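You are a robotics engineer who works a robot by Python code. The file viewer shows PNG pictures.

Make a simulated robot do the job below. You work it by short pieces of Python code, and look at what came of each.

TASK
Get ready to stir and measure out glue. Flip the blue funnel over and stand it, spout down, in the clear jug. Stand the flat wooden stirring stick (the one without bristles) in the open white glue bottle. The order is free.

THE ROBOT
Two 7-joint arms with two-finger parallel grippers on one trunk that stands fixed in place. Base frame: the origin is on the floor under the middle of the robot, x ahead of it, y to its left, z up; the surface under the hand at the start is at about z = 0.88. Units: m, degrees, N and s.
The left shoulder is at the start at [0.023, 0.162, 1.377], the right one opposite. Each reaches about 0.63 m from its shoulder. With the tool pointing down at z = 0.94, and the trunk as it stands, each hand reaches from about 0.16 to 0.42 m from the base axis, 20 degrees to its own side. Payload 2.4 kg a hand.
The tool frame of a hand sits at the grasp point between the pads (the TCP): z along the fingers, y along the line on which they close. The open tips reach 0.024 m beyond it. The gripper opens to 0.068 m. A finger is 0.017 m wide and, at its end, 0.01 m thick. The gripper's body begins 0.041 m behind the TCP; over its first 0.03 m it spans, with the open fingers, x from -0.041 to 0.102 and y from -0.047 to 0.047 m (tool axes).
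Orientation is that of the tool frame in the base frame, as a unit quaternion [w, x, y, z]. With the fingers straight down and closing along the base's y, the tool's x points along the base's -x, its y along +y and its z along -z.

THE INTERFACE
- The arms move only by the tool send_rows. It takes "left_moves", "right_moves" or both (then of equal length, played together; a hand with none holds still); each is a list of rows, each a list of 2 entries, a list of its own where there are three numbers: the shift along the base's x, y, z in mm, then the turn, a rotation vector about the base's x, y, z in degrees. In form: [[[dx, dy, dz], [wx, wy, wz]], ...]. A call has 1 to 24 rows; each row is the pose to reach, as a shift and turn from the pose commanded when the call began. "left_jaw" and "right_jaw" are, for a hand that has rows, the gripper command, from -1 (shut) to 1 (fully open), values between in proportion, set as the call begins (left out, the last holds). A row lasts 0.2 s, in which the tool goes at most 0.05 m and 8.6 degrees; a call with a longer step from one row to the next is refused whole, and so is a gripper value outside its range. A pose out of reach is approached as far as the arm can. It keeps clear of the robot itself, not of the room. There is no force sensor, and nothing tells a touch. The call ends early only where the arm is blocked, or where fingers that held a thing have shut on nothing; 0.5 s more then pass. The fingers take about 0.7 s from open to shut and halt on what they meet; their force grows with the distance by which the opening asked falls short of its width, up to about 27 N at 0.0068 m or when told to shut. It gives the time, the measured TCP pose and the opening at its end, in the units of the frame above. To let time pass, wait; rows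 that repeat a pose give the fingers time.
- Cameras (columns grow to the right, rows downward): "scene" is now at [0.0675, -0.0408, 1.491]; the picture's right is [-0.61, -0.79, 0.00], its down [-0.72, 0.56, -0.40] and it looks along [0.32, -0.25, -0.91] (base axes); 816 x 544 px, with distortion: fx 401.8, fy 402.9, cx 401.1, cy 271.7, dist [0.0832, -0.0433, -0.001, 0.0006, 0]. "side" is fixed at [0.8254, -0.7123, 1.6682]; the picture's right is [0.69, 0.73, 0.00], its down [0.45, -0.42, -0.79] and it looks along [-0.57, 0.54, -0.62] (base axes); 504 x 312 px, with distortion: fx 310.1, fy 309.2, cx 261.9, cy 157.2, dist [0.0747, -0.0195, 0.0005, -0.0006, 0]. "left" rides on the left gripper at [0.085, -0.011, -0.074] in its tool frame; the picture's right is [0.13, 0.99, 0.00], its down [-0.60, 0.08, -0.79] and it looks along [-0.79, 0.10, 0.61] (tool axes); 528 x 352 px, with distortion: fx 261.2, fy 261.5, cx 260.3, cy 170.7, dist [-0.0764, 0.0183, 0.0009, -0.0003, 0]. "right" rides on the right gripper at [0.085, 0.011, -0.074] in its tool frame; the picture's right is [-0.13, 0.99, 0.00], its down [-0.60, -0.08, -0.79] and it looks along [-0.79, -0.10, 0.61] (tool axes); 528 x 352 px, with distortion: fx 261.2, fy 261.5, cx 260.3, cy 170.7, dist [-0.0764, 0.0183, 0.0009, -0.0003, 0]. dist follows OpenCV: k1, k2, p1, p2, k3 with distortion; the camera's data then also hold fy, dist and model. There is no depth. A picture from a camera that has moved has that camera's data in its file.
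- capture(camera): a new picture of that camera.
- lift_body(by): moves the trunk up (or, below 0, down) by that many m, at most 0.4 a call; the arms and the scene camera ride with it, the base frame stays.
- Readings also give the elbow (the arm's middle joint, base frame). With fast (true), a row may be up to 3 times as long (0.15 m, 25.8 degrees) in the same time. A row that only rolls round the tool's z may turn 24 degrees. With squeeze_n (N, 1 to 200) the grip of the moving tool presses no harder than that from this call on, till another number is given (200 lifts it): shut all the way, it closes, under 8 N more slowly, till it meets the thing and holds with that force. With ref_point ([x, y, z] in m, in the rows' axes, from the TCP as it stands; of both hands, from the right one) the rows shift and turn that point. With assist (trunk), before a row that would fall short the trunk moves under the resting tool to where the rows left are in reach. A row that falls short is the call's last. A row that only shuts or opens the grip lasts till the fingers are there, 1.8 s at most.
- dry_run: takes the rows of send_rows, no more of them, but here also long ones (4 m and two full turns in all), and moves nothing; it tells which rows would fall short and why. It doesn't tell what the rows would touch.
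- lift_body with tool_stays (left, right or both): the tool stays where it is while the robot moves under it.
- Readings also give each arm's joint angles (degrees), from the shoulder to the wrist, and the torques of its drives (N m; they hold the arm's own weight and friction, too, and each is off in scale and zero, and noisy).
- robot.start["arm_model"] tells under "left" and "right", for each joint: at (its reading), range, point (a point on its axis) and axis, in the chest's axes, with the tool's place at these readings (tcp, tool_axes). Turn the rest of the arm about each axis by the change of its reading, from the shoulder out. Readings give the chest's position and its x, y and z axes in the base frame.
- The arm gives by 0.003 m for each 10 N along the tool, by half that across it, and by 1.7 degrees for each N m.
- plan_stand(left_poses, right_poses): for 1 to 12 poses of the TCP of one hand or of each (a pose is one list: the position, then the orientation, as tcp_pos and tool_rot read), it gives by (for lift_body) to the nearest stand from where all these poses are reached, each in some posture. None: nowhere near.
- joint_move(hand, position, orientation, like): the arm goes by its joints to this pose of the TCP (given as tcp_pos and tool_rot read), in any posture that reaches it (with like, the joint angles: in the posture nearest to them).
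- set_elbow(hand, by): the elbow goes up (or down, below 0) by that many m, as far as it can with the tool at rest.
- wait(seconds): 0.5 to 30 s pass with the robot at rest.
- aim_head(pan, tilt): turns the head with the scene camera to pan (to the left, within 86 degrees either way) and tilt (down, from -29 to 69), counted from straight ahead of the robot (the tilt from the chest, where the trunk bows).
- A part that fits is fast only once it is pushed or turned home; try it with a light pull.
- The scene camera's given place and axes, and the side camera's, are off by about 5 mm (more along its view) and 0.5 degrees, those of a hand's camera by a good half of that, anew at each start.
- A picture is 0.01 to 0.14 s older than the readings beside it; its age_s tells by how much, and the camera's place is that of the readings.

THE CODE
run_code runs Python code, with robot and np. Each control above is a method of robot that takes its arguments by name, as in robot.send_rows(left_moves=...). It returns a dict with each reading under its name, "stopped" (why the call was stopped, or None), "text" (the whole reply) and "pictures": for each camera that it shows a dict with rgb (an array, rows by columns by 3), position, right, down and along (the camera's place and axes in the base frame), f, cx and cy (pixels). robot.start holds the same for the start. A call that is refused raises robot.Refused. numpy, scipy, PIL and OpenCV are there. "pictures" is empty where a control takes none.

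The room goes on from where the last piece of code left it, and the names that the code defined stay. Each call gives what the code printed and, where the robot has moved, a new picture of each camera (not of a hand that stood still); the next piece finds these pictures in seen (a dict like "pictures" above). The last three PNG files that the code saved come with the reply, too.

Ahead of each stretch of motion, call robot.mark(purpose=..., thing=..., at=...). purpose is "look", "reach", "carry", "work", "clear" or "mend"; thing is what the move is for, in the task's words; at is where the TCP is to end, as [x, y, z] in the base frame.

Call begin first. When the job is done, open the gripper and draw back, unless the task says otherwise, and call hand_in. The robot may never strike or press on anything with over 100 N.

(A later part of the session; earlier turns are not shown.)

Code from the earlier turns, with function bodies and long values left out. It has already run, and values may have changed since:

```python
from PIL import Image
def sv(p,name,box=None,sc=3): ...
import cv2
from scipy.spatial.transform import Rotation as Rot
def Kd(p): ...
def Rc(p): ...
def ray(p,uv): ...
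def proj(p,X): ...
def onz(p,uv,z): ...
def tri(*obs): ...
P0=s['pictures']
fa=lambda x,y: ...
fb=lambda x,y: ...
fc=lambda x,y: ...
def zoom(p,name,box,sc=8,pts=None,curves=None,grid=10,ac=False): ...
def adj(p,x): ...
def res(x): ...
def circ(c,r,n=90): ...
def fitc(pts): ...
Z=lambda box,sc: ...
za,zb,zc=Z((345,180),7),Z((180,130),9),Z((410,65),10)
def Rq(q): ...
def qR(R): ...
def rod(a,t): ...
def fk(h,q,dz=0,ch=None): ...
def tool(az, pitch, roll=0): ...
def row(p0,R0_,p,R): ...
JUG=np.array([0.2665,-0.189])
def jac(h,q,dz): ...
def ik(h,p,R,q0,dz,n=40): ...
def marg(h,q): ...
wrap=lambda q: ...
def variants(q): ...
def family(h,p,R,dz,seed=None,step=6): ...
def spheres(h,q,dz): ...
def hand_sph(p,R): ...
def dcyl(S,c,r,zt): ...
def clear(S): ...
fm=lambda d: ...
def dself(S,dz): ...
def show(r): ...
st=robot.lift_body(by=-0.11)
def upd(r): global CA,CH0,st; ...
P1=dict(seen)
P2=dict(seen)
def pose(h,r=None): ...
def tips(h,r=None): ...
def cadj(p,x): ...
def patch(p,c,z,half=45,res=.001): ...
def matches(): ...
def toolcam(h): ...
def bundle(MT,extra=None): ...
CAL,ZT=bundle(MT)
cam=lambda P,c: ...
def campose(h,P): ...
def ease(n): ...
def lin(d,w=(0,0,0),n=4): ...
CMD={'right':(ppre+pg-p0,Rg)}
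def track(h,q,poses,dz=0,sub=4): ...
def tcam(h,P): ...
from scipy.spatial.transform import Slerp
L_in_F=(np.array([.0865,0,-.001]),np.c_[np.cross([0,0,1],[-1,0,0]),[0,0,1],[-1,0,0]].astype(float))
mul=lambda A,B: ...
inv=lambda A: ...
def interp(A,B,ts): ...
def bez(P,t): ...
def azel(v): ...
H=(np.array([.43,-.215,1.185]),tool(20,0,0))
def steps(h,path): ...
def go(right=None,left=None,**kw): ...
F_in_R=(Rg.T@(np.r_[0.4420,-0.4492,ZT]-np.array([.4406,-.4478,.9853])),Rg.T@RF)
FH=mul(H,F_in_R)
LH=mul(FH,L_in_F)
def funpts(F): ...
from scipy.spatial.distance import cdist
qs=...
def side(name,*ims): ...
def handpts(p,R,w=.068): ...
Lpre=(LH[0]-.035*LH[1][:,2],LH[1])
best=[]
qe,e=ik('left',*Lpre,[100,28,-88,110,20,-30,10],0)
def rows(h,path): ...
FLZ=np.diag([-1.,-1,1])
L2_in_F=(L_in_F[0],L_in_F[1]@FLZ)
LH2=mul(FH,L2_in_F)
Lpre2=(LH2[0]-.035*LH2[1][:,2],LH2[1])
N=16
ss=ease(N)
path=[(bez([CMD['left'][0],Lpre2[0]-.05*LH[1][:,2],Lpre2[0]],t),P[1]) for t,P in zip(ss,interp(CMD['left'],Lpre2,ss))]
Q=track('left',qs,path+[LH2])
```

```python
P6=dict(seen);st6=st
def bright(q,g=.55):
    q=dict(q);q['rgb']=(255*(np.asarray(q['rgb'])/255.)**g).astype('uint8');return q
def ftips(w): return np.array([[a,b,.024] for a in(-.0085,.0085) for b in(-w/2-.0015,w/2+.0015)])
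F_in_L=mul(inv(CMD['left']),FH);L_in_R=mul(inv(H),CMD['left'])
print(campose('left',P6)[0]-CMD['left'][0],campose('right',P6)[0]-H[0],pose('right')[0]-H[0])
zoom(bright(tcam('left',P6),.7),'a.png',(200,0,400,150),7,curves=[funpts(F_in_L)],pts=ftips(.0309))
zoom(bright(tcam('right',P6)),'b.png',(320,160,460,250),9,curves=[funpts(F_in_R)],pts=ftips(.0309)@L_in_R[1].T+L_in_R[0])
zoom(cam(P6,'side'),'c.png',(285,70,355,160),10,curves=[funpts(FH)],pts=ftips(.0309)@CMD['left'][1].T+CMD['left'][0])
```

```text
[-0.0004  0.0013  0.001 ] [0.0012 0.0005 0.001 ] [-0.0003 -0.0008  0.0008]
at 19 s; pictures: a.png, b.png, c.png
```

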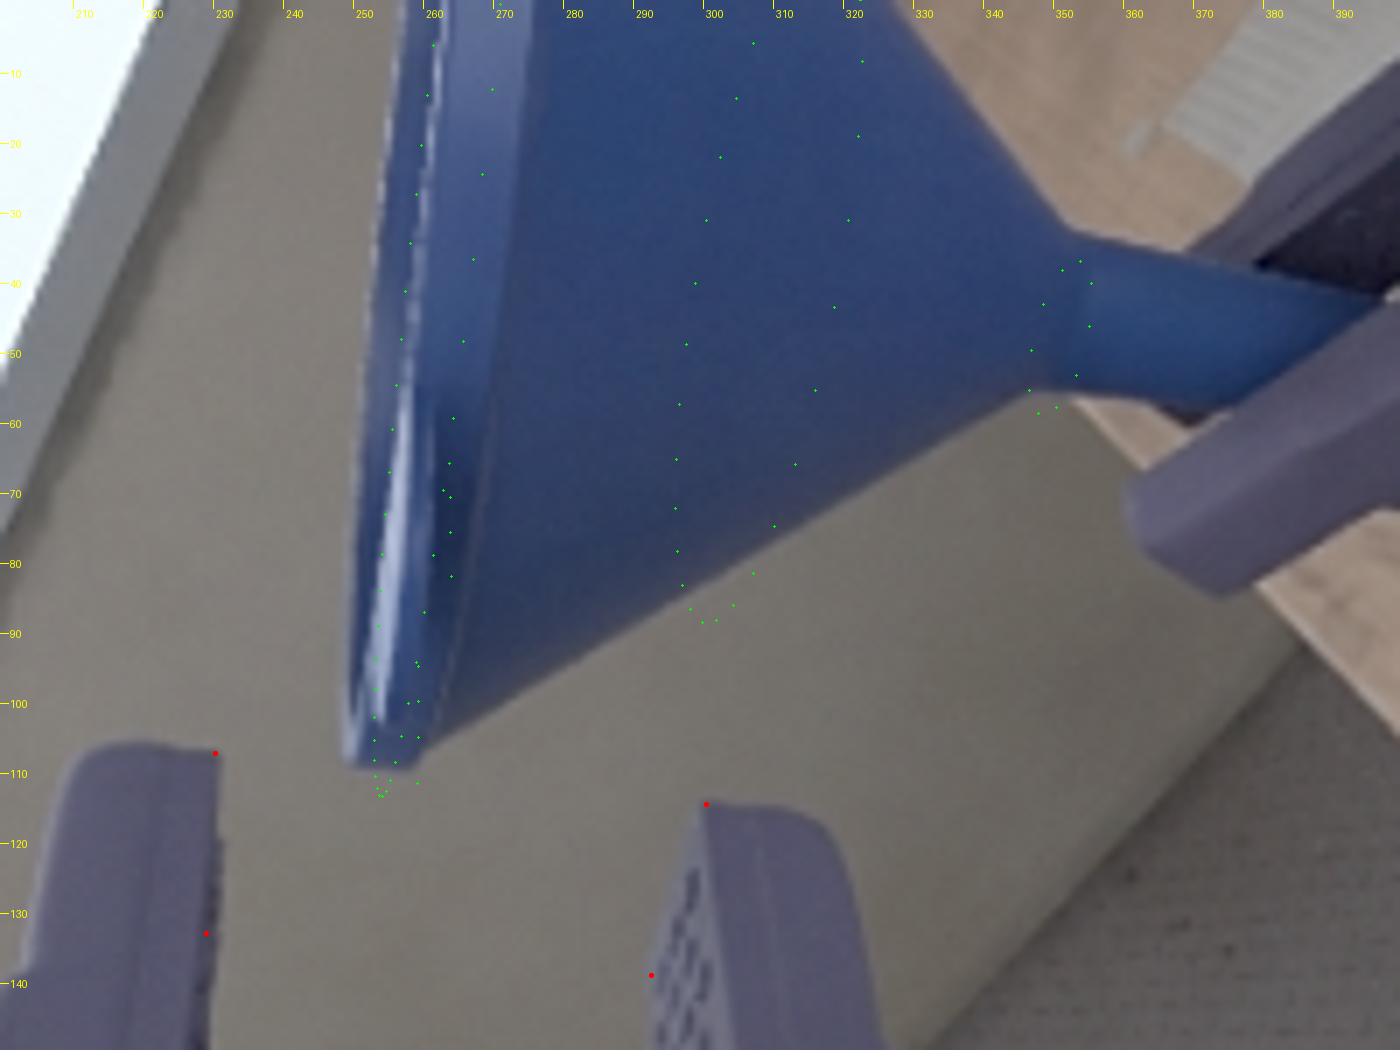

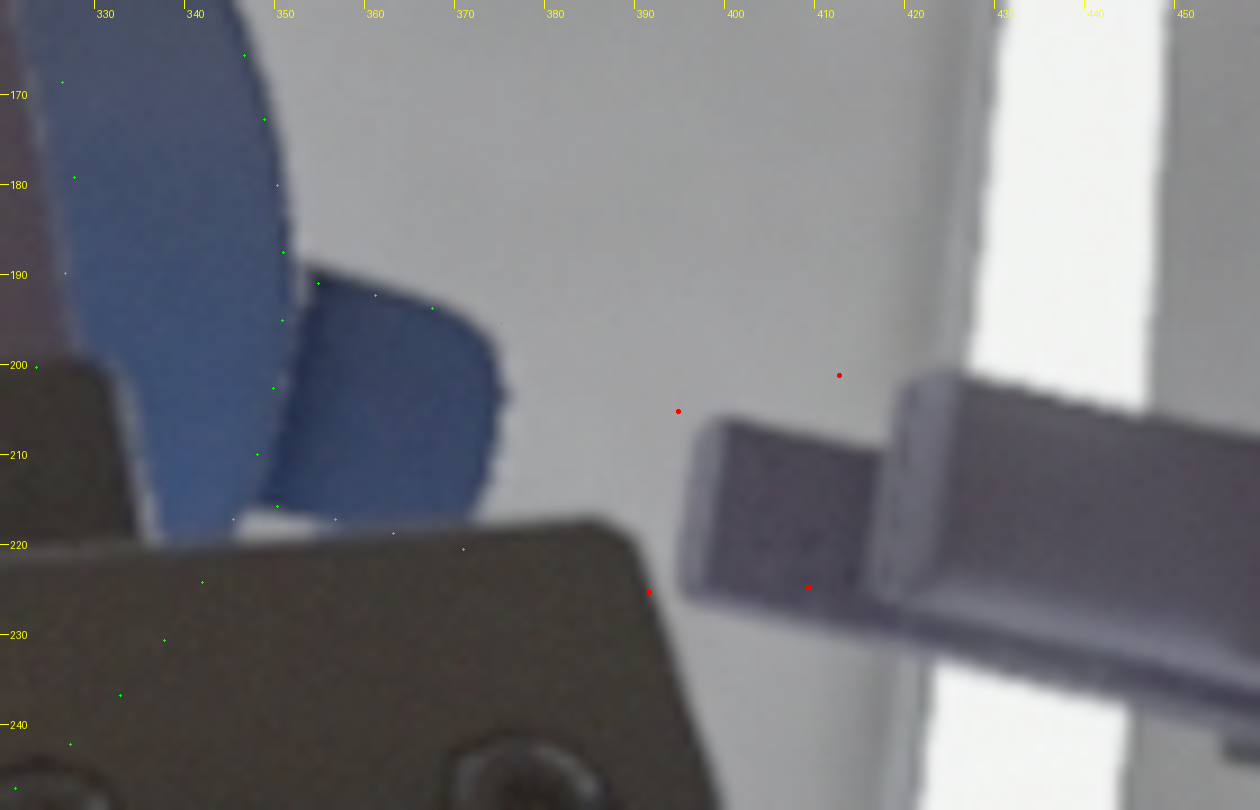

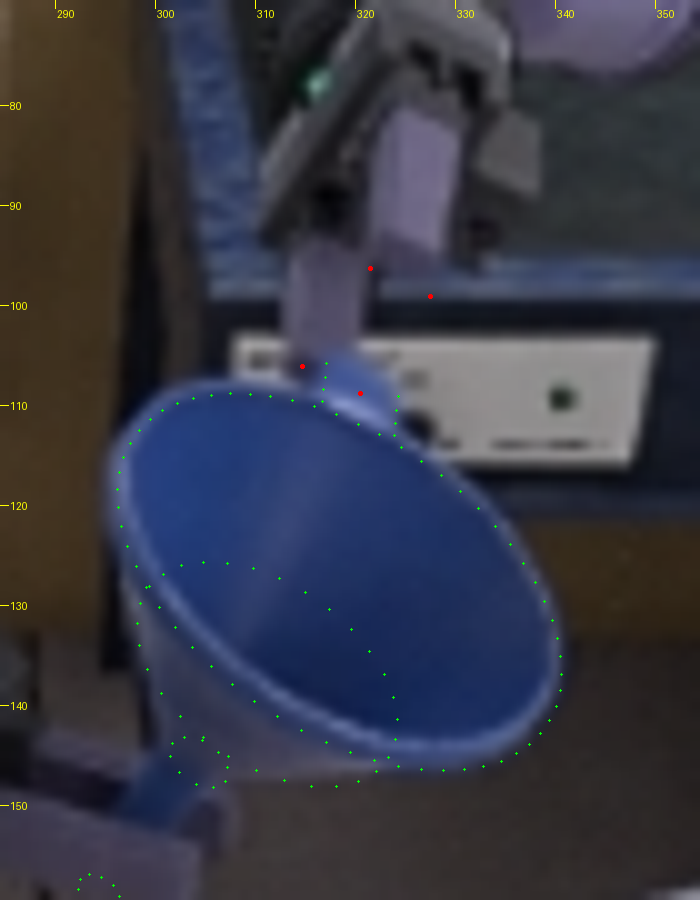

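```python
def line(h,p,R=None,n=4):
    A=CMD[h];return interp(A,(np.array(p,float),A[1] if R is None else R),ease(n))
A=CMD['left'];pL=A[0]+A[1]@[0,-.0028,.0375]
robot.mark(purpose='reach',thing='blue funnel',at=pL.tolist())
r=go(left=line('left',pL,n=4),left_jaw=-0.5)
```

```text
left tcp [ 0.4215 -0.1294  1.2902] err [-3.   2.3  0.7] 0.33 w 0.0172 q [83.2, 16.9, -68.6, 100.7, -142.2, 37.9, -22.1] elbow [0.261, 0.207, 1.2366] tq [9.32, -0.78, 5.18, 1.06, -0.34, -0.57, -0.05]
t 20.0 stopped None {}
at 20 s; pictures: scene, right, left, side
```

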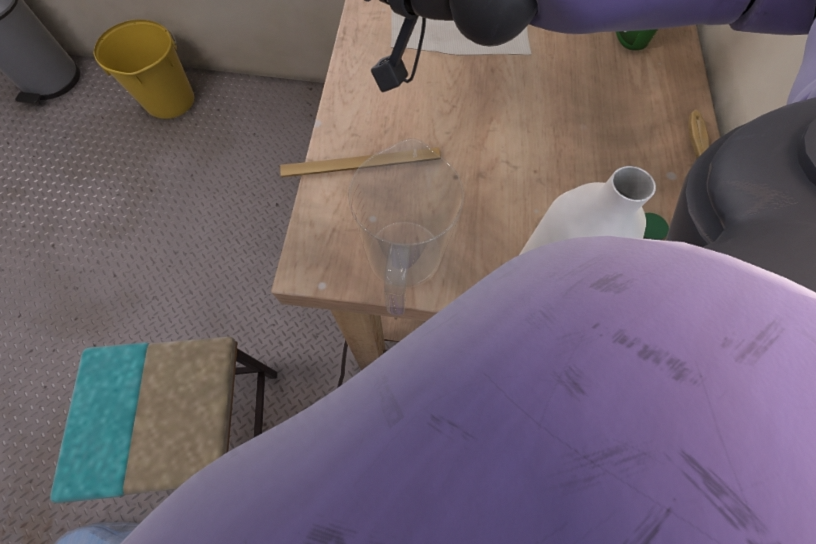

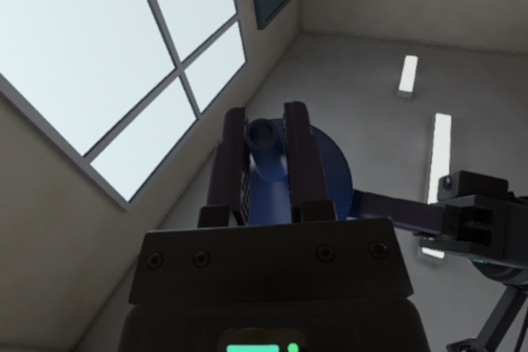

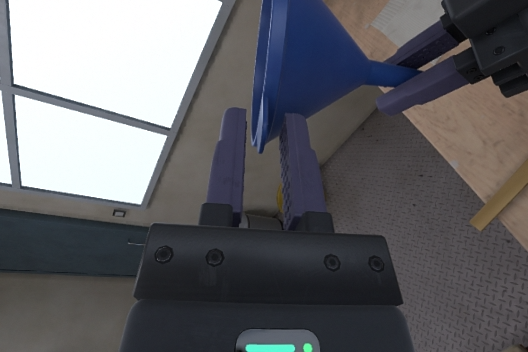

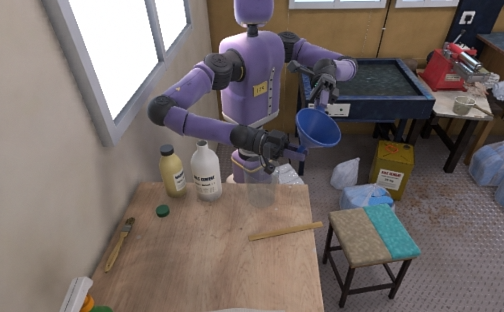

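```python
def cap(*cs): return {c:robot.capture(camera=c)['pictures'][c] for c in cs}
P7=cap('left','right')
F_in_L=inv(L2_in_F);L_in_R=mul(F_in_R,L2_in_F)
print(campose('left',P7)[0]-CMD['left'][0])
zoom(bright(tcam('left',P7),.7),'a.png',(215,70,315,170),10,curves=[funpts(F_in_L)],pts=np.r_[ftips(.0172),ftips(-.003),ftips(-.003)-[0,0,.012]])
zoom(bright(tcam('right',P7)),'b.png',(320,160,460,250),9,curves=[funpts(F_in_R)],pts=ftips(.0172)@L_in_R[1].T+L_in_R[0])
```

```text
[-0.0023  0.0012  0.0008]
at 20 s; pictures: a.png, b.png
```

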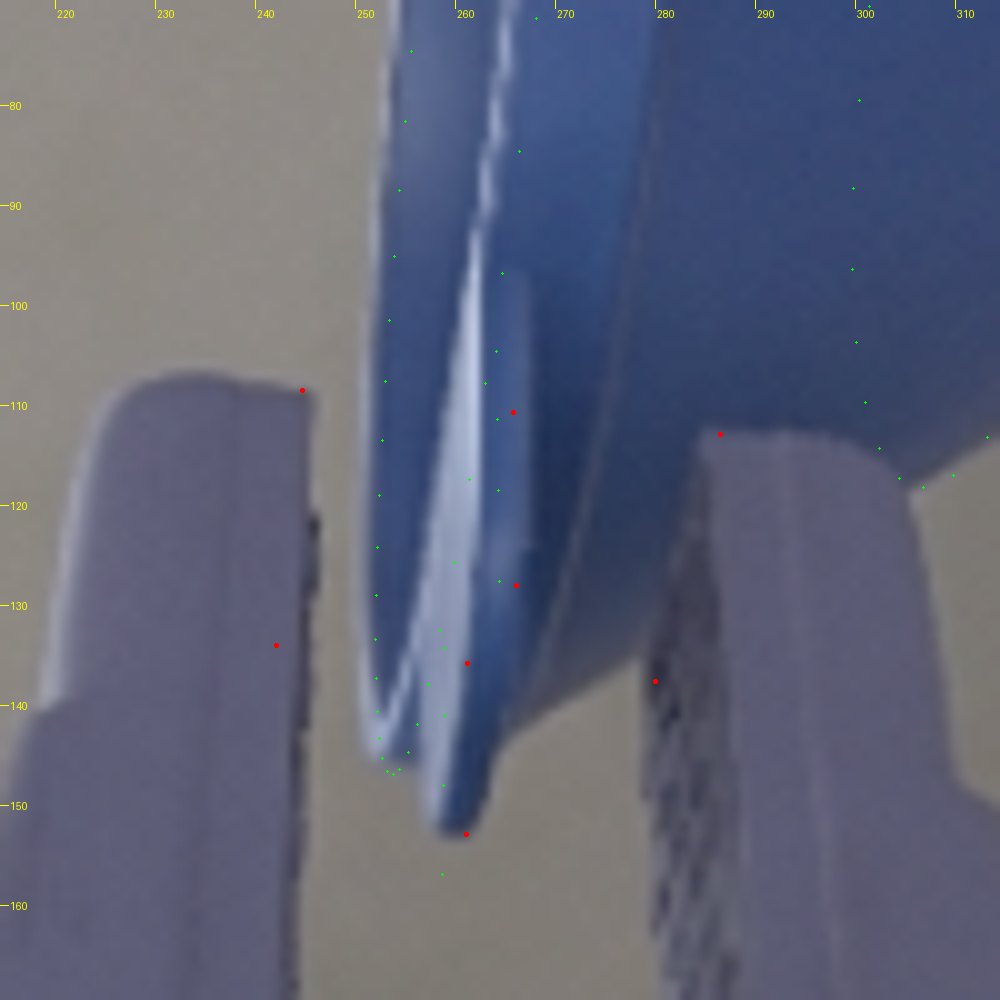

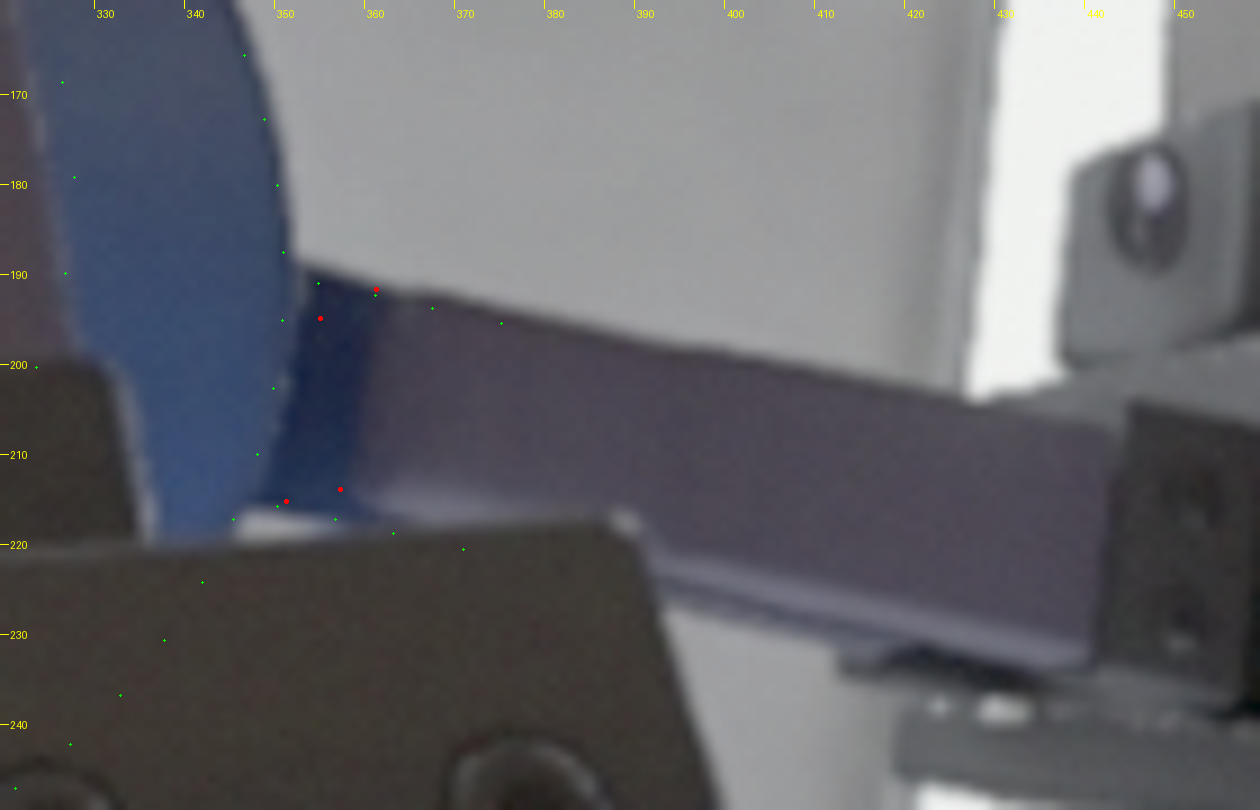

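```python
robot.mark(purpose='reach',thing='blue funnel',at=CMD['left'][0].tolist())
r=go(left=[CMD['left']],left_jaw=-1);print(r['right_grip_width'])
P8=cap('left','right')
side('a.png',zoom(bright(tcam('left',P8),.7),None,(215,70,315,170),8,curves=[funpts(F_in_L)]),zoom(bright(tcam('right',P8)),None,(230,100,400,250),5,curves=[funpts(F_in_R)]))
```

```text
left tcp [ 0.4214 -0.129   1.2904] err [-3.1  2.7  0.9] 0.33 w 0.0013 q [83.2, 17.0, -68.6, 100.8, -142.2, 37.9, -22.1] elbow [0.2618, 0.2071, 1.2395] tq [8.25, -0.84, 4.72, 1.73, -0.15, -0.4, 0.05]
t 20.7 stopped None {}
0.0159
at 21 s; pictures: scene, right, left, side, a.png
```

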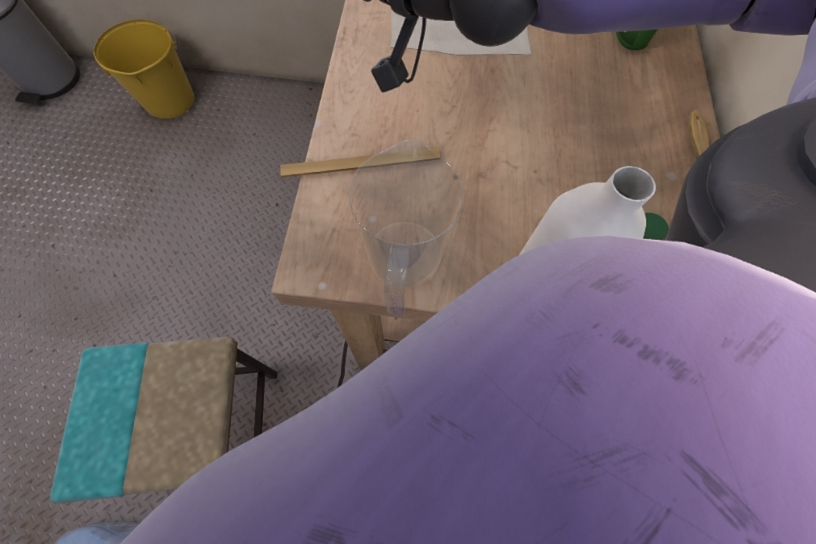

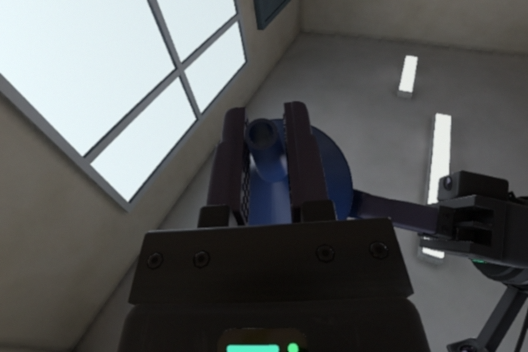

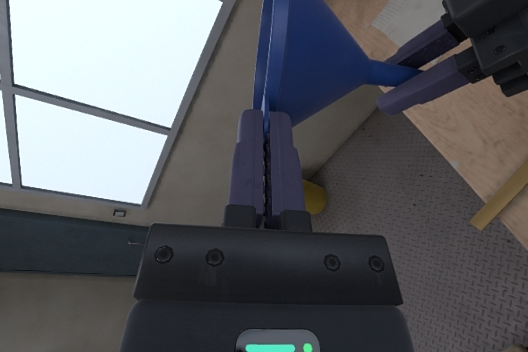

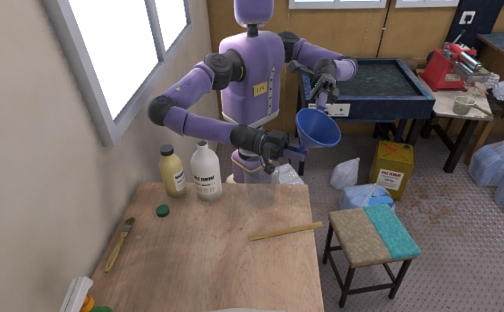

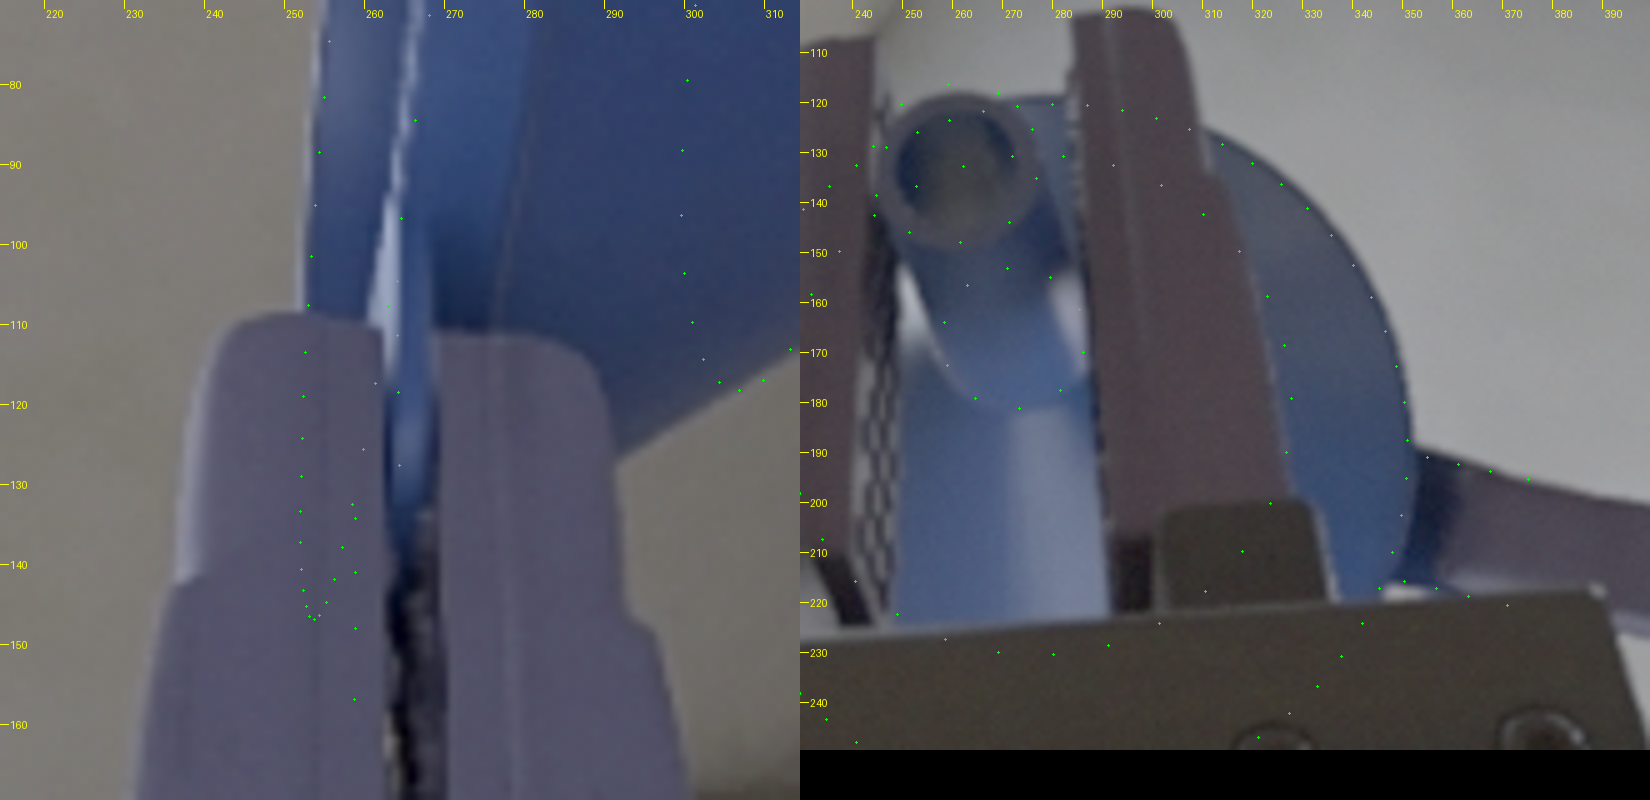

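```python
robot.mark(purpose='clear',thing='blue funnel',at=(H[0]-.06*H[1][:,2]).tolist())
r=go(right=[CMD['right']],right_jaw=0.06);print(r['left_grip_width'])
P9=cap('left','right')
side('a.png',zoom(bright(tcam('left',P9),.7),None,(230,0,460,160),4,curves=[funpts(F_in_L)]),zoom(bright(tcam('right',P9)),None,(200,100,400,250),4,curves=[funpts(F_in_R)]))
```

```text
right tcp [ 0.4282 -0.2157  1.1859] err [-1.8 -0.7  0.9] 0.15 w 0.0358 q [67.9, 80.1, -83.4, 120.6, -41.4, -25.1, 121.2] elbow [0.0918, -0.3944, 1.2432] tq [4.91, 1.59, 3.92, 0.75, -0.25, -0.4, -0.01]
t 21.5 stopped None {}
0.0013
at 22 s; pictures: scene, right, side, a.png
```

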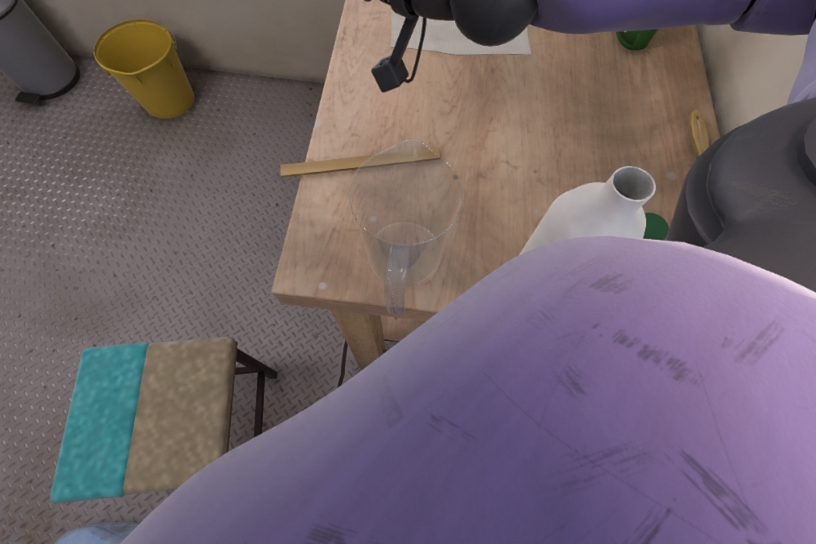

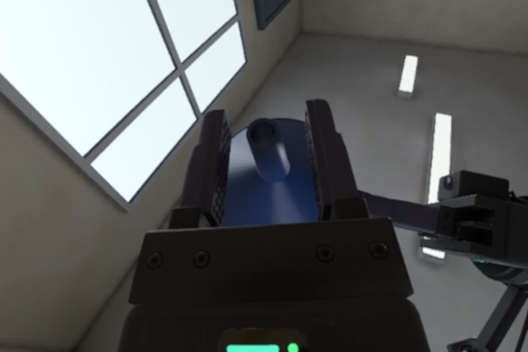

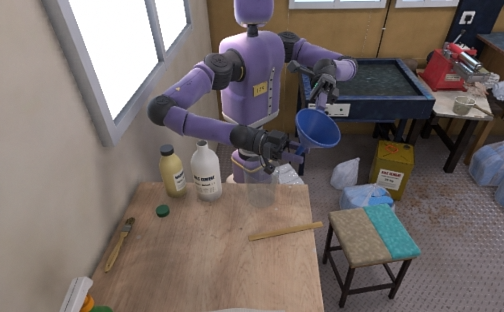

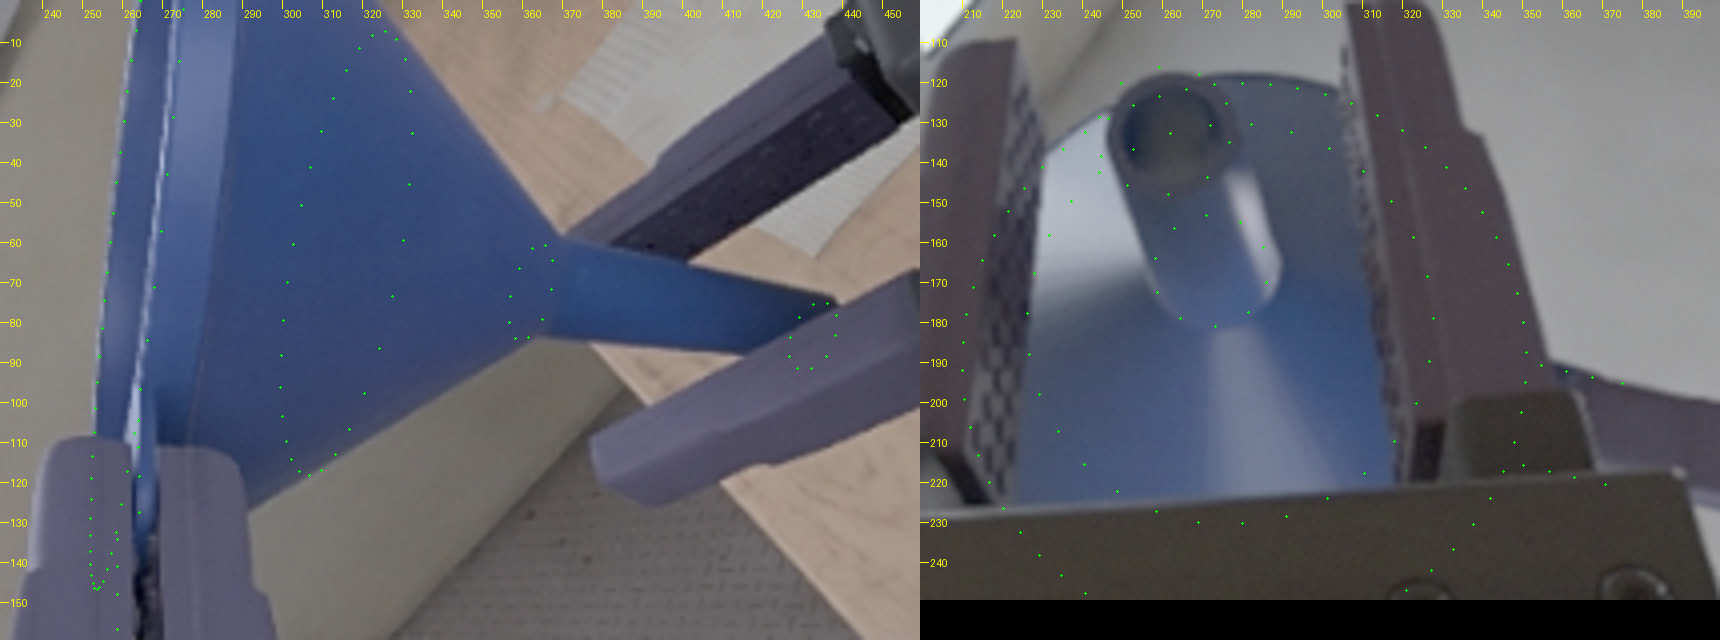

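```python
def rect(p,c,d,z,L=.14,W=.025,res=.0002):
    d=np.r_[d,0];n=np.array([-d[1],d[0],0]);a=np.arange(-L,L,res);b=np.arange(-W,W,res);A,B=np.meshgrid(a,b)
    X=np.r_[c,z]+A.reshape(-1,1)*d+B.reshape(-1,1)*n;uv=proj(p,X).reshape(*A.shape,2).astype('float32')
    return cv2.remap(np.asarray(p['rgb']),uv[...,0],uv[...,1],cv2.INTER_CUBIC)
e1=tri((cam(P0,'scene'),fa(483,576)),(cam(P0,'side'),fb(756,514)),(cam(P0,'right'),fc(641,50)));e2=tri((cam(P0,'scene'),fa(76,623)),(cam(P0,'side'),fb(1050,456)),(cam(P0,'right'),fc(873,147)));print(e1,e2)
SC=(e1[0]+e2[0])[:2]/2;SD=(e2[0]-e1[0])[:2];print(np.linalg.norm(SD));SD/=np.linalg.norm(SD);print(SC,SD,np.degrees(np.arctan2(SD[1],SD[0])))
ims=[]
for p in(cam(P0,'scene'),cam(P1,'scene'),cam(P1,'right'),cam(P0,'side'),cam(P2,'right'),cam(P9,'left')):
    im=rect(p,SC,SD,ZT+.004,W=.018).copy()
    for y in(-.01,0,.01): im[int((y+.018)/.0002),::6]=(255,0,0)
    for x in(-.12,.12): im[::4,int((x+.14)/.0002)]=(255,0,0)
    ims.append(im)
Image.fromarray(np.concatenate(ims)).save('a.png')
print('mouth',tri((cam(P1,'scene'),(631.2,182.8)),(cam(P0,'side'),zb(198,117))))
for z in(1.022,1.026,1.03):
  print(z,'rim S',fitc([onz(cam(P0,'scene'),za(*u),z) for u in[(80,400),(90,510),(143,601),(250,680),(380,706),(520,678),(640,595),(695,490),(708,400),(670,290),(120,275)]]),
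   'D',fitc([onz(cam(P0,'side'),zb(*u),z) for u in[(570,330),(590,285),(600,395),(840,255),(890,300),(900,350),(870,400)]]))
```

```text
(array([ 0.3651, -0.3364,  0.8862]), [np.float64(1.8), np.float64(0.2), np.float64(1.6)]) (array([ 0.483 , -0.1286,  0.8854]), [np.float64(0.9), np.float64(0.4), np.float64(0.9)])
0.23888292822482485
[ 0.4241 -0.2325] [0.4937 0.8696] 60.41410184929005
mouth (array([ 0.1192, -0.307 ,  1.1028]), [np.float64(0.1), np.float64(0.1)])
1.022 rim S (array([ 0.2665, -0.1923,  0.0591]), np.float64(0.0008648744035410563)) D (array([ 0.2619, -0.1858,  0.0594]), np.float64(0.0008870427845823689))
1.026 rim S (array([ 0.2648, -0.191 ,  0.0586]), np.float64(0.0008574677339445932)) D (array([ 0.2654, -0.1891,  0.0591]), np.float64(0.0008815525805002944))
1.03 rim S (array([ 0.2631, -0.1897,  0.058 ]), np.float64(0.0008500610643339818)) D (array([ 0.2689, -0.1923,  0.0587]), np.float64(0.0008760623763558947))
at 22 s; pictures: a.png
```

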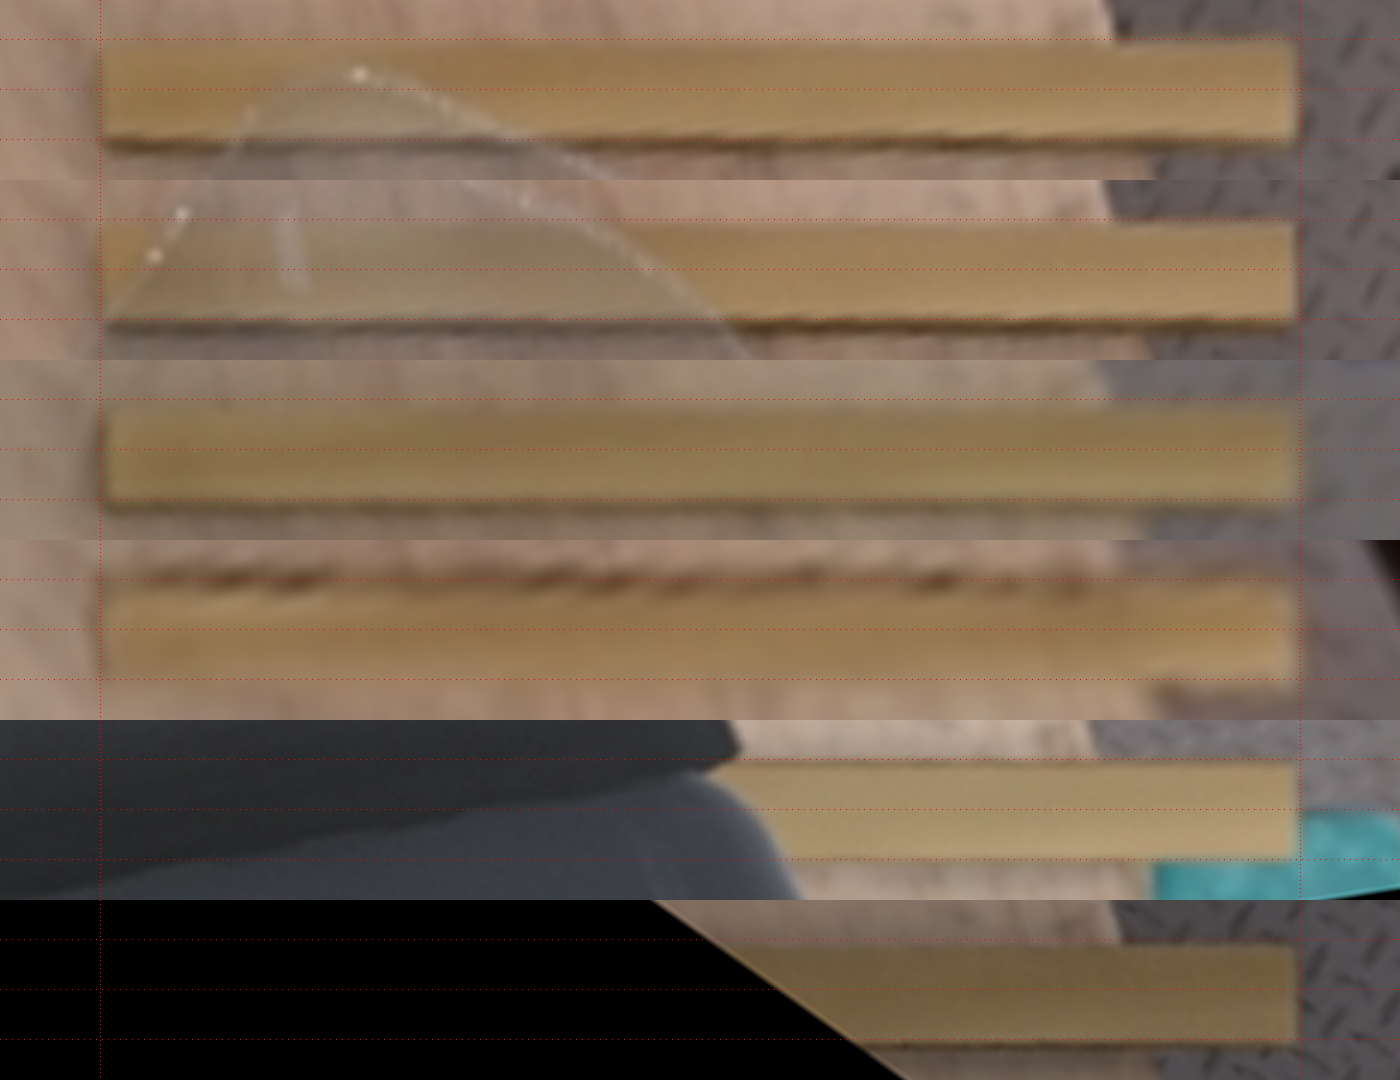

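```python
SC=np.array([.4237,-.2323]);JUG=np.array([.265,-.190]);BOT=np.array([.1192,-.307]);ZM=1.1028;SL=.238;SAZ=60.4
def stickgrasp(phi,h=0.0005,s0=.006):
    R=tool(SAZ,90-phi);c=np.r_[SC-SD*(SL/2-s0),ZT+h];return (c-R@[.0085,0,.024],R)
def botpose(phi,az,ztip,s0=.006):
    R=tool(az,phi,180);c=np.r_[BOT,ztip+SL-s0];return (c-R@[.0085,0,.024],R)
for phi in(20,25,30):
    G=stickgrasp(phi);pre=(G[0]+[0,0,.06],G[1])
    Q=track('right',st['right_joint angles'],interp(H,pre,np.linspace(0,1,9)[1:])+[G]);print(phi,G[0],Q[-1].round(),fm(clear(spheres('right',Q[-1],0))))
    for az in(-150,-165,180,165,150,135):
      for dz in(.30,.36):
        o=[]
        for ztip in(ZM+.02,ZM-.1,ZT+.006):
            B=botpose(phi,az,ztip);F=[q for q in family('right',*B,dz,step=8) if q[2]<0 and q[5]<0 and q[1]<100]
            if not F: o.append('-');continue
            q=max(F,key=lambda q:marg('right',q));o.append(f"m{marg('right',q):.0f} {q.round().astype(int).tolist()} w{clear(spheres('right',q,dz))['wall']*1000:.0f}")
        print('   ',az,dz,' | '.join(o))
```

```text
20 [ 0.3678 -0.3308  0.9085] [  74.   55. -119.   57.  -45.   42.   97.] {'bot': 56, 'yb': 107, 'jug': 59, 'wall': 206, 'tab': 30}
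    -150 0.3 m5 [100, 54, -142, 113, 108, -110, 26] w217 | m15 [70, 42, -131, 86, 98, -100, 18] w239 | -
    -150 0.36 m9 [82, 50, -133, 101, 101, -106, 23] w229 | m18 [56, 33, -126, 63, 94, -97, 9] w242 | -
    -165 0.3 m5 [100, 59, -141, 105, 114, -110, 24] w195 | m16 [69, 45, -130, 76, 107, -99, 14] w236 | -
    -165 0.36 m11 [85, 52, -136, 93, 111, -103, 20] w220 | m18 [55, 33, -126, 51, 107, -97, 3] w242 | -
    180 0.3 m5 [101, 63, -142, 97, 121, -110, 24] w176 | m16 [68, 48, -129, 67, 118, -99, 11] w229 | -
    180 0.36 m12 [83, 57, -135, 85, 118, -103, 19] w201 | m16 [53, 32, -131, 35, 123, -99, -4] w242 | -
    165 0.3 m5 [100, 69, -140, 90, 127, -110, 25] w154 | m15 [65, 50, -129, 58, 128, -100, 9] w215 | -
    165 0.36 m12 [82, 61, -134, 78, 127, -103, 18] w183 | - | -
    150 0.3 m6 [101, 75, -141, 85, 134, -109, 27] w132 | m15 [63, 53, -132, 51, 141, -100, 7] w203 | -
    150 0.36 m12 [79, 66, -133, 72, 135, -103, 18] w164 | - | -
    135 0.3 m6 [96, 83, -135, 82, 138, -109, 32] w105 | m13 [56, 57, -124, 46, 149, -102, 8] w180 | -
    135 0.36 m14 [76, 71, -130, 68, 143, -101, 20] w141 | - | -
25 [ 0.3667 -0.3327  0.9084] [ 46.  57. -66.  54. -72.  56.  99.] {'bot': 10, 'yb': 55, 'jug': 62, 'wall': 183, 'tab': 21}
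    -150 0.3 m4 [101, 59, -138, 117, 104, -111, 27] w197 | m16 [71, 47, -129, 91, 94, -99, 20] w235 | m24 [45, 25, -119, 42, 89, -91, -1] w244
    -150 0.36 m12 [86, 53, -134, 106, 99, -103, 24] w219 | m21 [58, 38, -125, 71, 92, -94, 12] w240 | -
    -165 0.3 m5 [101, 63, -137, 109, 111, -110, 26] w177 | m18 [71, 50, -128, 83, 104, -97, 17] w225 | -
    -165 0.36 m12 [85, 57, -132, 98, 106, -103, 22] w201 | m22 [58, 39, -124, 61, 104, -93, 8] w239 | -
    180 0.3 m5 [105, 67, -142, 101, 118, -108, 26] w163 | m19 [70, 52, -128, 74, 114, -96, 15] w213 | -
    180 0.36 m13 [86, 61, -134, 90, 115, -101, 21] w187 | m21 [56, 40, -123, 49, 115, -94, 4] w237 | -
    165 0.3 m7 [105, 73, -140, 95, 124, -108, 28] w140 | m19 [67, 56, -126, 67, 123, -96, 13] w197 | -
    165 0.36 m14 [84, 66, -131, 83, 123, -101, 21] w167 | m19 [53, 39, -126, 36, 130, -96, -1] w226 | -
    150 0.3 m6 [102, 80, -137, 90, 129, -109, 32] w116 | m20 [65, 59, -126, 60, 134, -95, 12] w182 | -
    150 0.36 m16 [82, 70, -131, 78, 131, -99, 22] w147 | - | -
    135 0.3 m8 [104, 87, -138, 87, 134, -107, 36] w92 | m20 [59, 63, -121, 56, 143, -95, 14] w161 | -
    135 0.36 m17 [78, 76, -127, 75, 138, -98, 24] w125 | - | -
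30 [ 0.3656 -0.3346  0.908 ] [  81.   49. -148.   50. -173.  -44.  243.] {'bot': 62, 'yb': 122, 'jug': 66, 'wall': 225, 'tab': 12}
    -150 0.3 m6 [106, 61, -141, 121, 103, -108, 26] w186 | m18 [72, 51, -127, 97, 91, -97, 21] w221 | m27 [47, 32, -116, 54, 86, -88, 5] w241
    -150 0.36 m12 [89, 56, -135, 111, 97, -101, 25] w205 | m23 [59, 43, -122, 78, 88, -92, 15] w236 | -
    -165 0.3 m6 [105, 67, -138, 112, 109, -109, 27] w164 | m21 [73, 54, -126, 89, 101, -94, 19] w210 | m28 [47, 30, -119, 40, 102, -87, -1] w242
    -165 0.36 m13 [89, 61, -134, 103, 104, -100, 24] w189 | m25 [59, 44, -121, 69, 99, -90, 12] w235 | -
    180 0.3 m7 [106, 72, -137, 105, 115, -108, 28] w145 | m21 [71, 57, -123, 81, 109, -94, 18] w194 | -
    180 0.36 m16 [87, 65, -131, 95, 111, -99, 24] w170 | m25 [58, 45, -122, 60, 112, -89, 9] w228 | -
    165 0.3 m7 [107, 77, -138, 99, 120, -108, 31] w125 | m23 [69, 61, -123, 74, 119, -92, 17] w181 | -
    165 0.36 m16 [85, 70, -128, 89, 118, -99, 25] w150 | m25 [55, 47, -120, 51, 123, -90, 7] w217 | -
    150 0.3 m7 [106, 84, -136, 94, 125, -108, 35] w102 | m24 [66, 64, -122, 69, 129, -91, 17] w164 | -
    150 0.36 m18 [83, 75, -126, 84, 125, -97, 26] w130 | m24 [53, 49, -123, 42, 138, -90, 5] w208 | -
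    135 0.3 - | m26 [61, 69, -118, 65, 138, -89, 18] w144 | -
    135 0.36 m20 [80, 81, -125, 81, 133, -95, 28] w110 | m22 [44, 52, -111, 36, 142, -93, 7] w187 | -
at 22 s; pictures: none, as the robot has not moved
```

```python
PHI=25;G=stickgrasp(PHI);Gpre=(G[0]+[0,0,.06],G[1])
FHn=mul(CMD['left'],F_in_L)
def funpts2(F):
    L=[circ([0,0,-h],r,24) for h,r in zip(np.linspace(0,.125,26),np.interp(np.linspace(0,.125,26),[0,.006,.073,.125],[.0578,.0578,.0085,.006]))];return np.concatenate(L)@F[1].T+F[0]
E=(H[0]+[-.005,-.13,-.055],tool(5,15,0))
N=8;ret=[(bez([H[0],H[0]+[-.035,-.013,-.045],H[0]+[-.035,-.02,-.06],E[0]],t),P[1]) for t,P in zip(ease(N),interp(H,E,ease(N)**2))]
Q=track('right',st['right_joint angles'],ret)
for P,q in zip(ret,Q): print(P[0],q.round(),fm(clear(spheres('right',q,0))),cdist(handpts(*P,.036),funpts2(FH)).min().round(3))
for sd in([85,60,-125,70,135,-45,-83],):
  qe,e=ik('right',*Gpre,sd,0);print(qe,e);qs=Q[-1]
  for t in np.linspace(0,1,11):
    q=qs+t*(qe-qs);pp,RR,pts,_=fk('right',q,0);print(round(t,1),pp.round(3),RR[:,2].round(2),pts[3].round(3),fm(clear(spheres('right',q,0))))
  print(track('right',qe,[G],sub=10))
```

```text
[ 0.4219 -0.2182  1.1743] [ 65.  80. -83. 119. -48. -26. 127.] {'bot': 61, 'yb': 104, 'jug': 40, 'wall': 114, 'tab': 185} 0.011
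[ 0.413  -0.2231  1.1612] [ 62.  81. -84. 120. -53. -27. 131.] {'bot': 52, 'yb': 99, 'jug': 28, 'wall': 109, 'tab': 173} 0.01
[ 0.406  -0.2308  1.1487] [ 60.  83. -85. 120. -55. -29. 132.] {'bot': 45, 'yb': 95, 'jug': 17, 'wall': 104, 'tab': 161} 0.008
[ 0.4031 -0.2436  1.1387] [ 60.  84. -86. 120. -54. -29. 132.] {'bot': 42, 'yb': 93, 'jug': 10, 'wall': 99, 'tab': 153} 0.017
[ 0.4048 -0.2633  1.1324] [ 60.  86. -86. 118. -51. -27. 131.] {'bot': 44, 'yb': 93, 'jug': 10, 'wall': 95, 'tab': 150} 0.026
[ 0.4105 -0.2898  1.1295] [ 61.  87. -85. 115. -45. -23. 128.] {'bot': 52, 'yb': 97, 'jug': 23, 'wall': 91, 'tab': 151} 0.044
[ 0.4181 -0.3194  1.1292] [ 63.  88. -85. 110. -36. -18. 122.] {'bot': 65, 'yb': 102, 'jug': 46, 'wall': 90, 'tab': 154} 0.068
[ 0.425 -0.345  1.13 ] [ 66.  88. -85. 105. -26. -14. 114.] {'bot': 75, 'yb': 106, 'jug': 67, 'wall': 90, 'tab': 158} 0.084
[  88.398    64.542  -124.9409   68.9555  135.0936  -45.3247  -80.4894] 0
0.0 [ 0.425 -0.345  1.13 ] [ 0.96  0.08 -0.26] [ 0.062 -0.4    1.252] {'bot': 75, 'yb': 106, 'jug': 67, 'wall': 90, 'tab': 158}
0.1 [ 0.428 -0.364  1.105] [ 0.94 -0.01 -0.34] [ 0.07  -0.399  1.248] {'bot': 72, 'yb': 103, 'jug': 77, 'wall': 97, 'tab': 138}
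0.2 [ 0.426 -0.381  1.078] [ 0.89 -0.09 -0.45] [ 0.079 -0.397  1.244] {'bot': 71, 'yb': 101, 'jug': 88, 'wall': 105, 'tab': 119}
0.3 [ 0.42  -0.393  1.049] [ 0.81 -0.15 -0.57] [ 0.088 -0.394  1.242] {'bot': 70, 'yb': 100, 'jug': 98, 'wall': 113, 'tab': 102}
0.4 [ 0.41  -0.399  1.021] [ 0.71 -0.17 -0.68] [ 0.097 -0.392  1.24 ] {'bot': 69, 'yb': 101, 'jug': 102, 'wall': 121, 'tab': 91}
0.5 [ 0.397 -0.399  0.997] [ 0.59 -0.15 -0.79] [ 0.106 -0.389  1.238] {'bot': 70, 'yb': 103, 'jug': 101, 'wall': 130, 'tab': 85}
0.6 [ 0.384 -0.393  0.978] [ 0.48 -0.1  -0.87] [ 0.115 -0.385  1.238] {'bot': 72, 'yb': 106, 'jug': 96, 'wall': 138, 'tab': 82}
0.7 [ 0.373 -0.382  0.965] [ 0.37 -0.01 -0.93] [ 0.124 -0.382  1.238] {'bot': 75, 'yb': 110, 'jug': 87, 'wall': 147, 'tab': 83}
0.8 [ 0.365 -0.367  0.959] [ 0.28  0.1  -0.95] [ 0.133 -0.378  1.239] {'bot': 77, 'yb': 114, 'jug': 79, 'wall': 156, 'tab': 83}
0.9 [ 0.362 -0.35   0.96 ] [ 0.22  0.23 -0.95] [ 0.141 -0.374  1.241] {'bot': 81, 'yb': 119, 'jug': 69, 'wall': 165, 'tab': 82}
1.0 [ 0.367 -0.333  0.968] [ 0.21  0.37 -0.91] [ 0.15  -0.369  1.243] {'bot': 86, 'yb': 125, 'jug': 62, 'wall': 174, 'tab': 81}
[array([  71.9974,   55.8702, -118.7399,   53.6429,  145.851 ,  -42.9316,  -92.9633])]
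at 22 s; pictures: none, as the robot has not moved
```

```python
N=24;TA=78
F0=mul(CMD['left'],F_in_L);Rup=Rot.from_rotvec(-np.radians(25)*H[1][:,1]).as_matrix()@F0[1];a0=np.degrees(np.arctan2(Rup[1,0],Rup[0,0]));print(Rup,a0)
sm=lambda t:(lambda t:3*t*t-2*t**3)(np.clip(t,0,1))
el=lambda t:.5*np.clip(t,0,1)+.5*sm(t)
E=(np.array([.425,-.37,1.15]),tool(2,12,0));LP=[];RP=[];FP=[]
for i in range(1,N+1):
    u=el(i/5);t=el((i-7)/(N-7))
    R=rod([0,0,1],np.radians((TA-a0)*el((i-6)/12)))@Rot.from_rotvec(-np.radians(25)*u*H[1][:,1]).as_matrix()@F0[1]
    p=bez([F0[0],np.r_[JUG+[.01,0],1.26],np.r_[JUG,1.2],np.r_[JUG,1.062]],t)
    FP.append((p,R));LP.append(mul((p,R),L2_in_F))
    v=el((i-3.5)/7.5);b=H[0]-.02*el(i/4)*H[1][:,2]
    RP.append((b+(E[0]-b)*np.array([v*v,v,v*v]),interp(H,E,[v])[0][1]))
QR=track('right',st['right_joint angles'],RP);QL=track('left',st['left_joint angles'],LP)
print(steps('left',LP),steps('right',RP))
for i in range(N):
    S=spheres('right',QR[i],0);fp=funpts2(FP[i])
    print(i+1,FP[i][0].round(3),QL[i].round(),'fing',cdist(handpts(*RP[i],.036),fp).min().round(3),'arm',(cdist(S[:,:3],fp).min(1)-S[:,3]).min().round(3),'rim',cdist(circ(np.r_[JUG,1.0265],.0588),fp).min().round(3),'rjug',fm(clear(S))['jug'])
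print(robot.dry_run(left_moves=rows('left',LP),right_moves=rows('right',RP))['text'])
```

```text
[[-0.606  -0.7955  0.    ]
 [ 0.7955 -0.606  -0.    ]
 [ 0.      0.      1.    ]] 127.30000000000003
(np.float64(0.0203341334117158), np.float64(6.199999999999996)) (np.float64(0.025449514976536455), np.float64(3.5785692316255298))
1 [ 0.475 -0.201  1.28 ] [  83.   16.  -70.   98. -145.   36.  -24.] fing 0.009 arm 0.039 rim 0.174 rjug 51
2 [ 0.475 -0.201  1.28 ] [  82.   16.  -71.   99. -150.   35.  -26.] fing 0.01 arm 0.057 rim 0.177 rjug 51
3 [ 0.475 -0.201  1.28 ] [  81.   16.  -71.  100. -155.   34.  -28.] fing 0.02 arm 0.069 rim 0.182 rjug 51
4 [ 0.475 -0.201  1.28 ] [  80.   16.  -72.  100. -159.   33.  -30.] fing 0.034 arm 0.074 rim 0.189 rjug 51
5 [ 0.475 -0.201  1.28 ] [  80.   17.  -72.  100. -162.   32.  -31.] fing 0.042 arm 0.076 rim 0.194 rjug 53
6 [ 0.475 -0.201  1.28 ] [  80.   17.  -72.  100. -162.   32.  -31.] fing 0.047 arm 0.079 rim 0.194 rjug 56
7 [ 0.475 -0.201  1.28 ] [  81.   18.  -74.   98. -159.   27.  -32.] fing 0.062 arm 0.085 rim 0.194 rjug 60
8 [ 0.455 -0.2    1.277] [  82.   21.  -75.  102. -157.   24.  -33.] fing 0.073 arm 0.081 rim 0.178 rjug 67
9 [ 0.432 -0.199  1.274] [  82.   24.  -77.  106. -155.   21.  -33.] fing 0.075 arm 0.082 rim 0.16 rjug 76
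10 [ 0.407 -0.197  1.27 ] [  83.   27.  -79.  110. -153.   17.  -34.] fing 0.082 arm 0.087 rim 0.141 rjug 85
11 [ 0.381 -0.196  1.264] [  84.   30.  -82.  112. -150.   12.  -35.] fing 0.091 arm 0.094 rim 0.124 rjug 92
12 [ 0.357 -0.195  1.257] [  86.   32.  -86.  114. -149.    5.  -35.] fing 0.086 arm 0.088 rim 0.109 rjug 92
13 [ 0.336 -0.194  1.247] [  88.   33.  -90.  114. -148.   -2.  -35.] fing 0.082 arm 0.085 rim 0.096 rjug 92
14 [ 0.317 -0.193  1.236] [  90.   33.  -95.  113. -149.   -9.  -35.] fing 0.078 arm 0.083 rim 0.084 rjug 92
15 [ 0.301 -0.192  1.223] [  91.   33.  -99.  112. -151.  -16.  -35.] fing 0.079 arm 0.083 rim 0.073 rjug 92
16 [ 0.289 -0.191  1.207] [  91.   32. -103.  109. -153.  -22.  -35.] fing 0.08 arm 0.08 rim 0.063 rjug 92
17 [ 0.28  -0.191  1.19 ] [  90.   30. -105.  106. -155.  -27.  -35.] fing 0.082 arm 0.078 rim 0.054 rjug 92
18 [ 0.274 -0.19   1.172] [  88.   28. -107.  102. -157.  -31.  -36.] fing 0.083 arm 0.079 rim 0.048 rjug 92
19 [ 0.27  -0.19   1.152] [  84.   28. -107.  101. -157.  -32.  -38.] fing 0.083 arm 0.082 rim 0.048 rjug 92
20 [ 0.267 -0.19   1.132] [  81.   27. -108.   99. -158.  -32.  -41.] fing 0.083 arm 0.089 rim 0.05 rjug 92
21 [ 0.266 -0.19   1.112] [  78.   26. -108.   97. -159.  -34.  -43.] fing 0.087 arm 0.089 rim 0.047 rjug 92
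22 [ 0.265 -0.19   1.093] [  75.   25. -109.   94. -160.  -36.  -45.] fing 0.094 arm 0.086 rim 0.036 rjug 92
23 [ 0.265 -0.19   1.076] [  72.   24. -109.   90. -161.  -38.  -46.] fing 0.103 arm 0.087 rim 0.027 rjug 92
24 [ 0.265 -0.19   1.062] [  70.   23. -110.   87. -161.  -39.  -47.] fing 0.103 arm 0.088 rim 0.018 rjug 92
every row is in reach
at 22 s; pictures: scene, side
```

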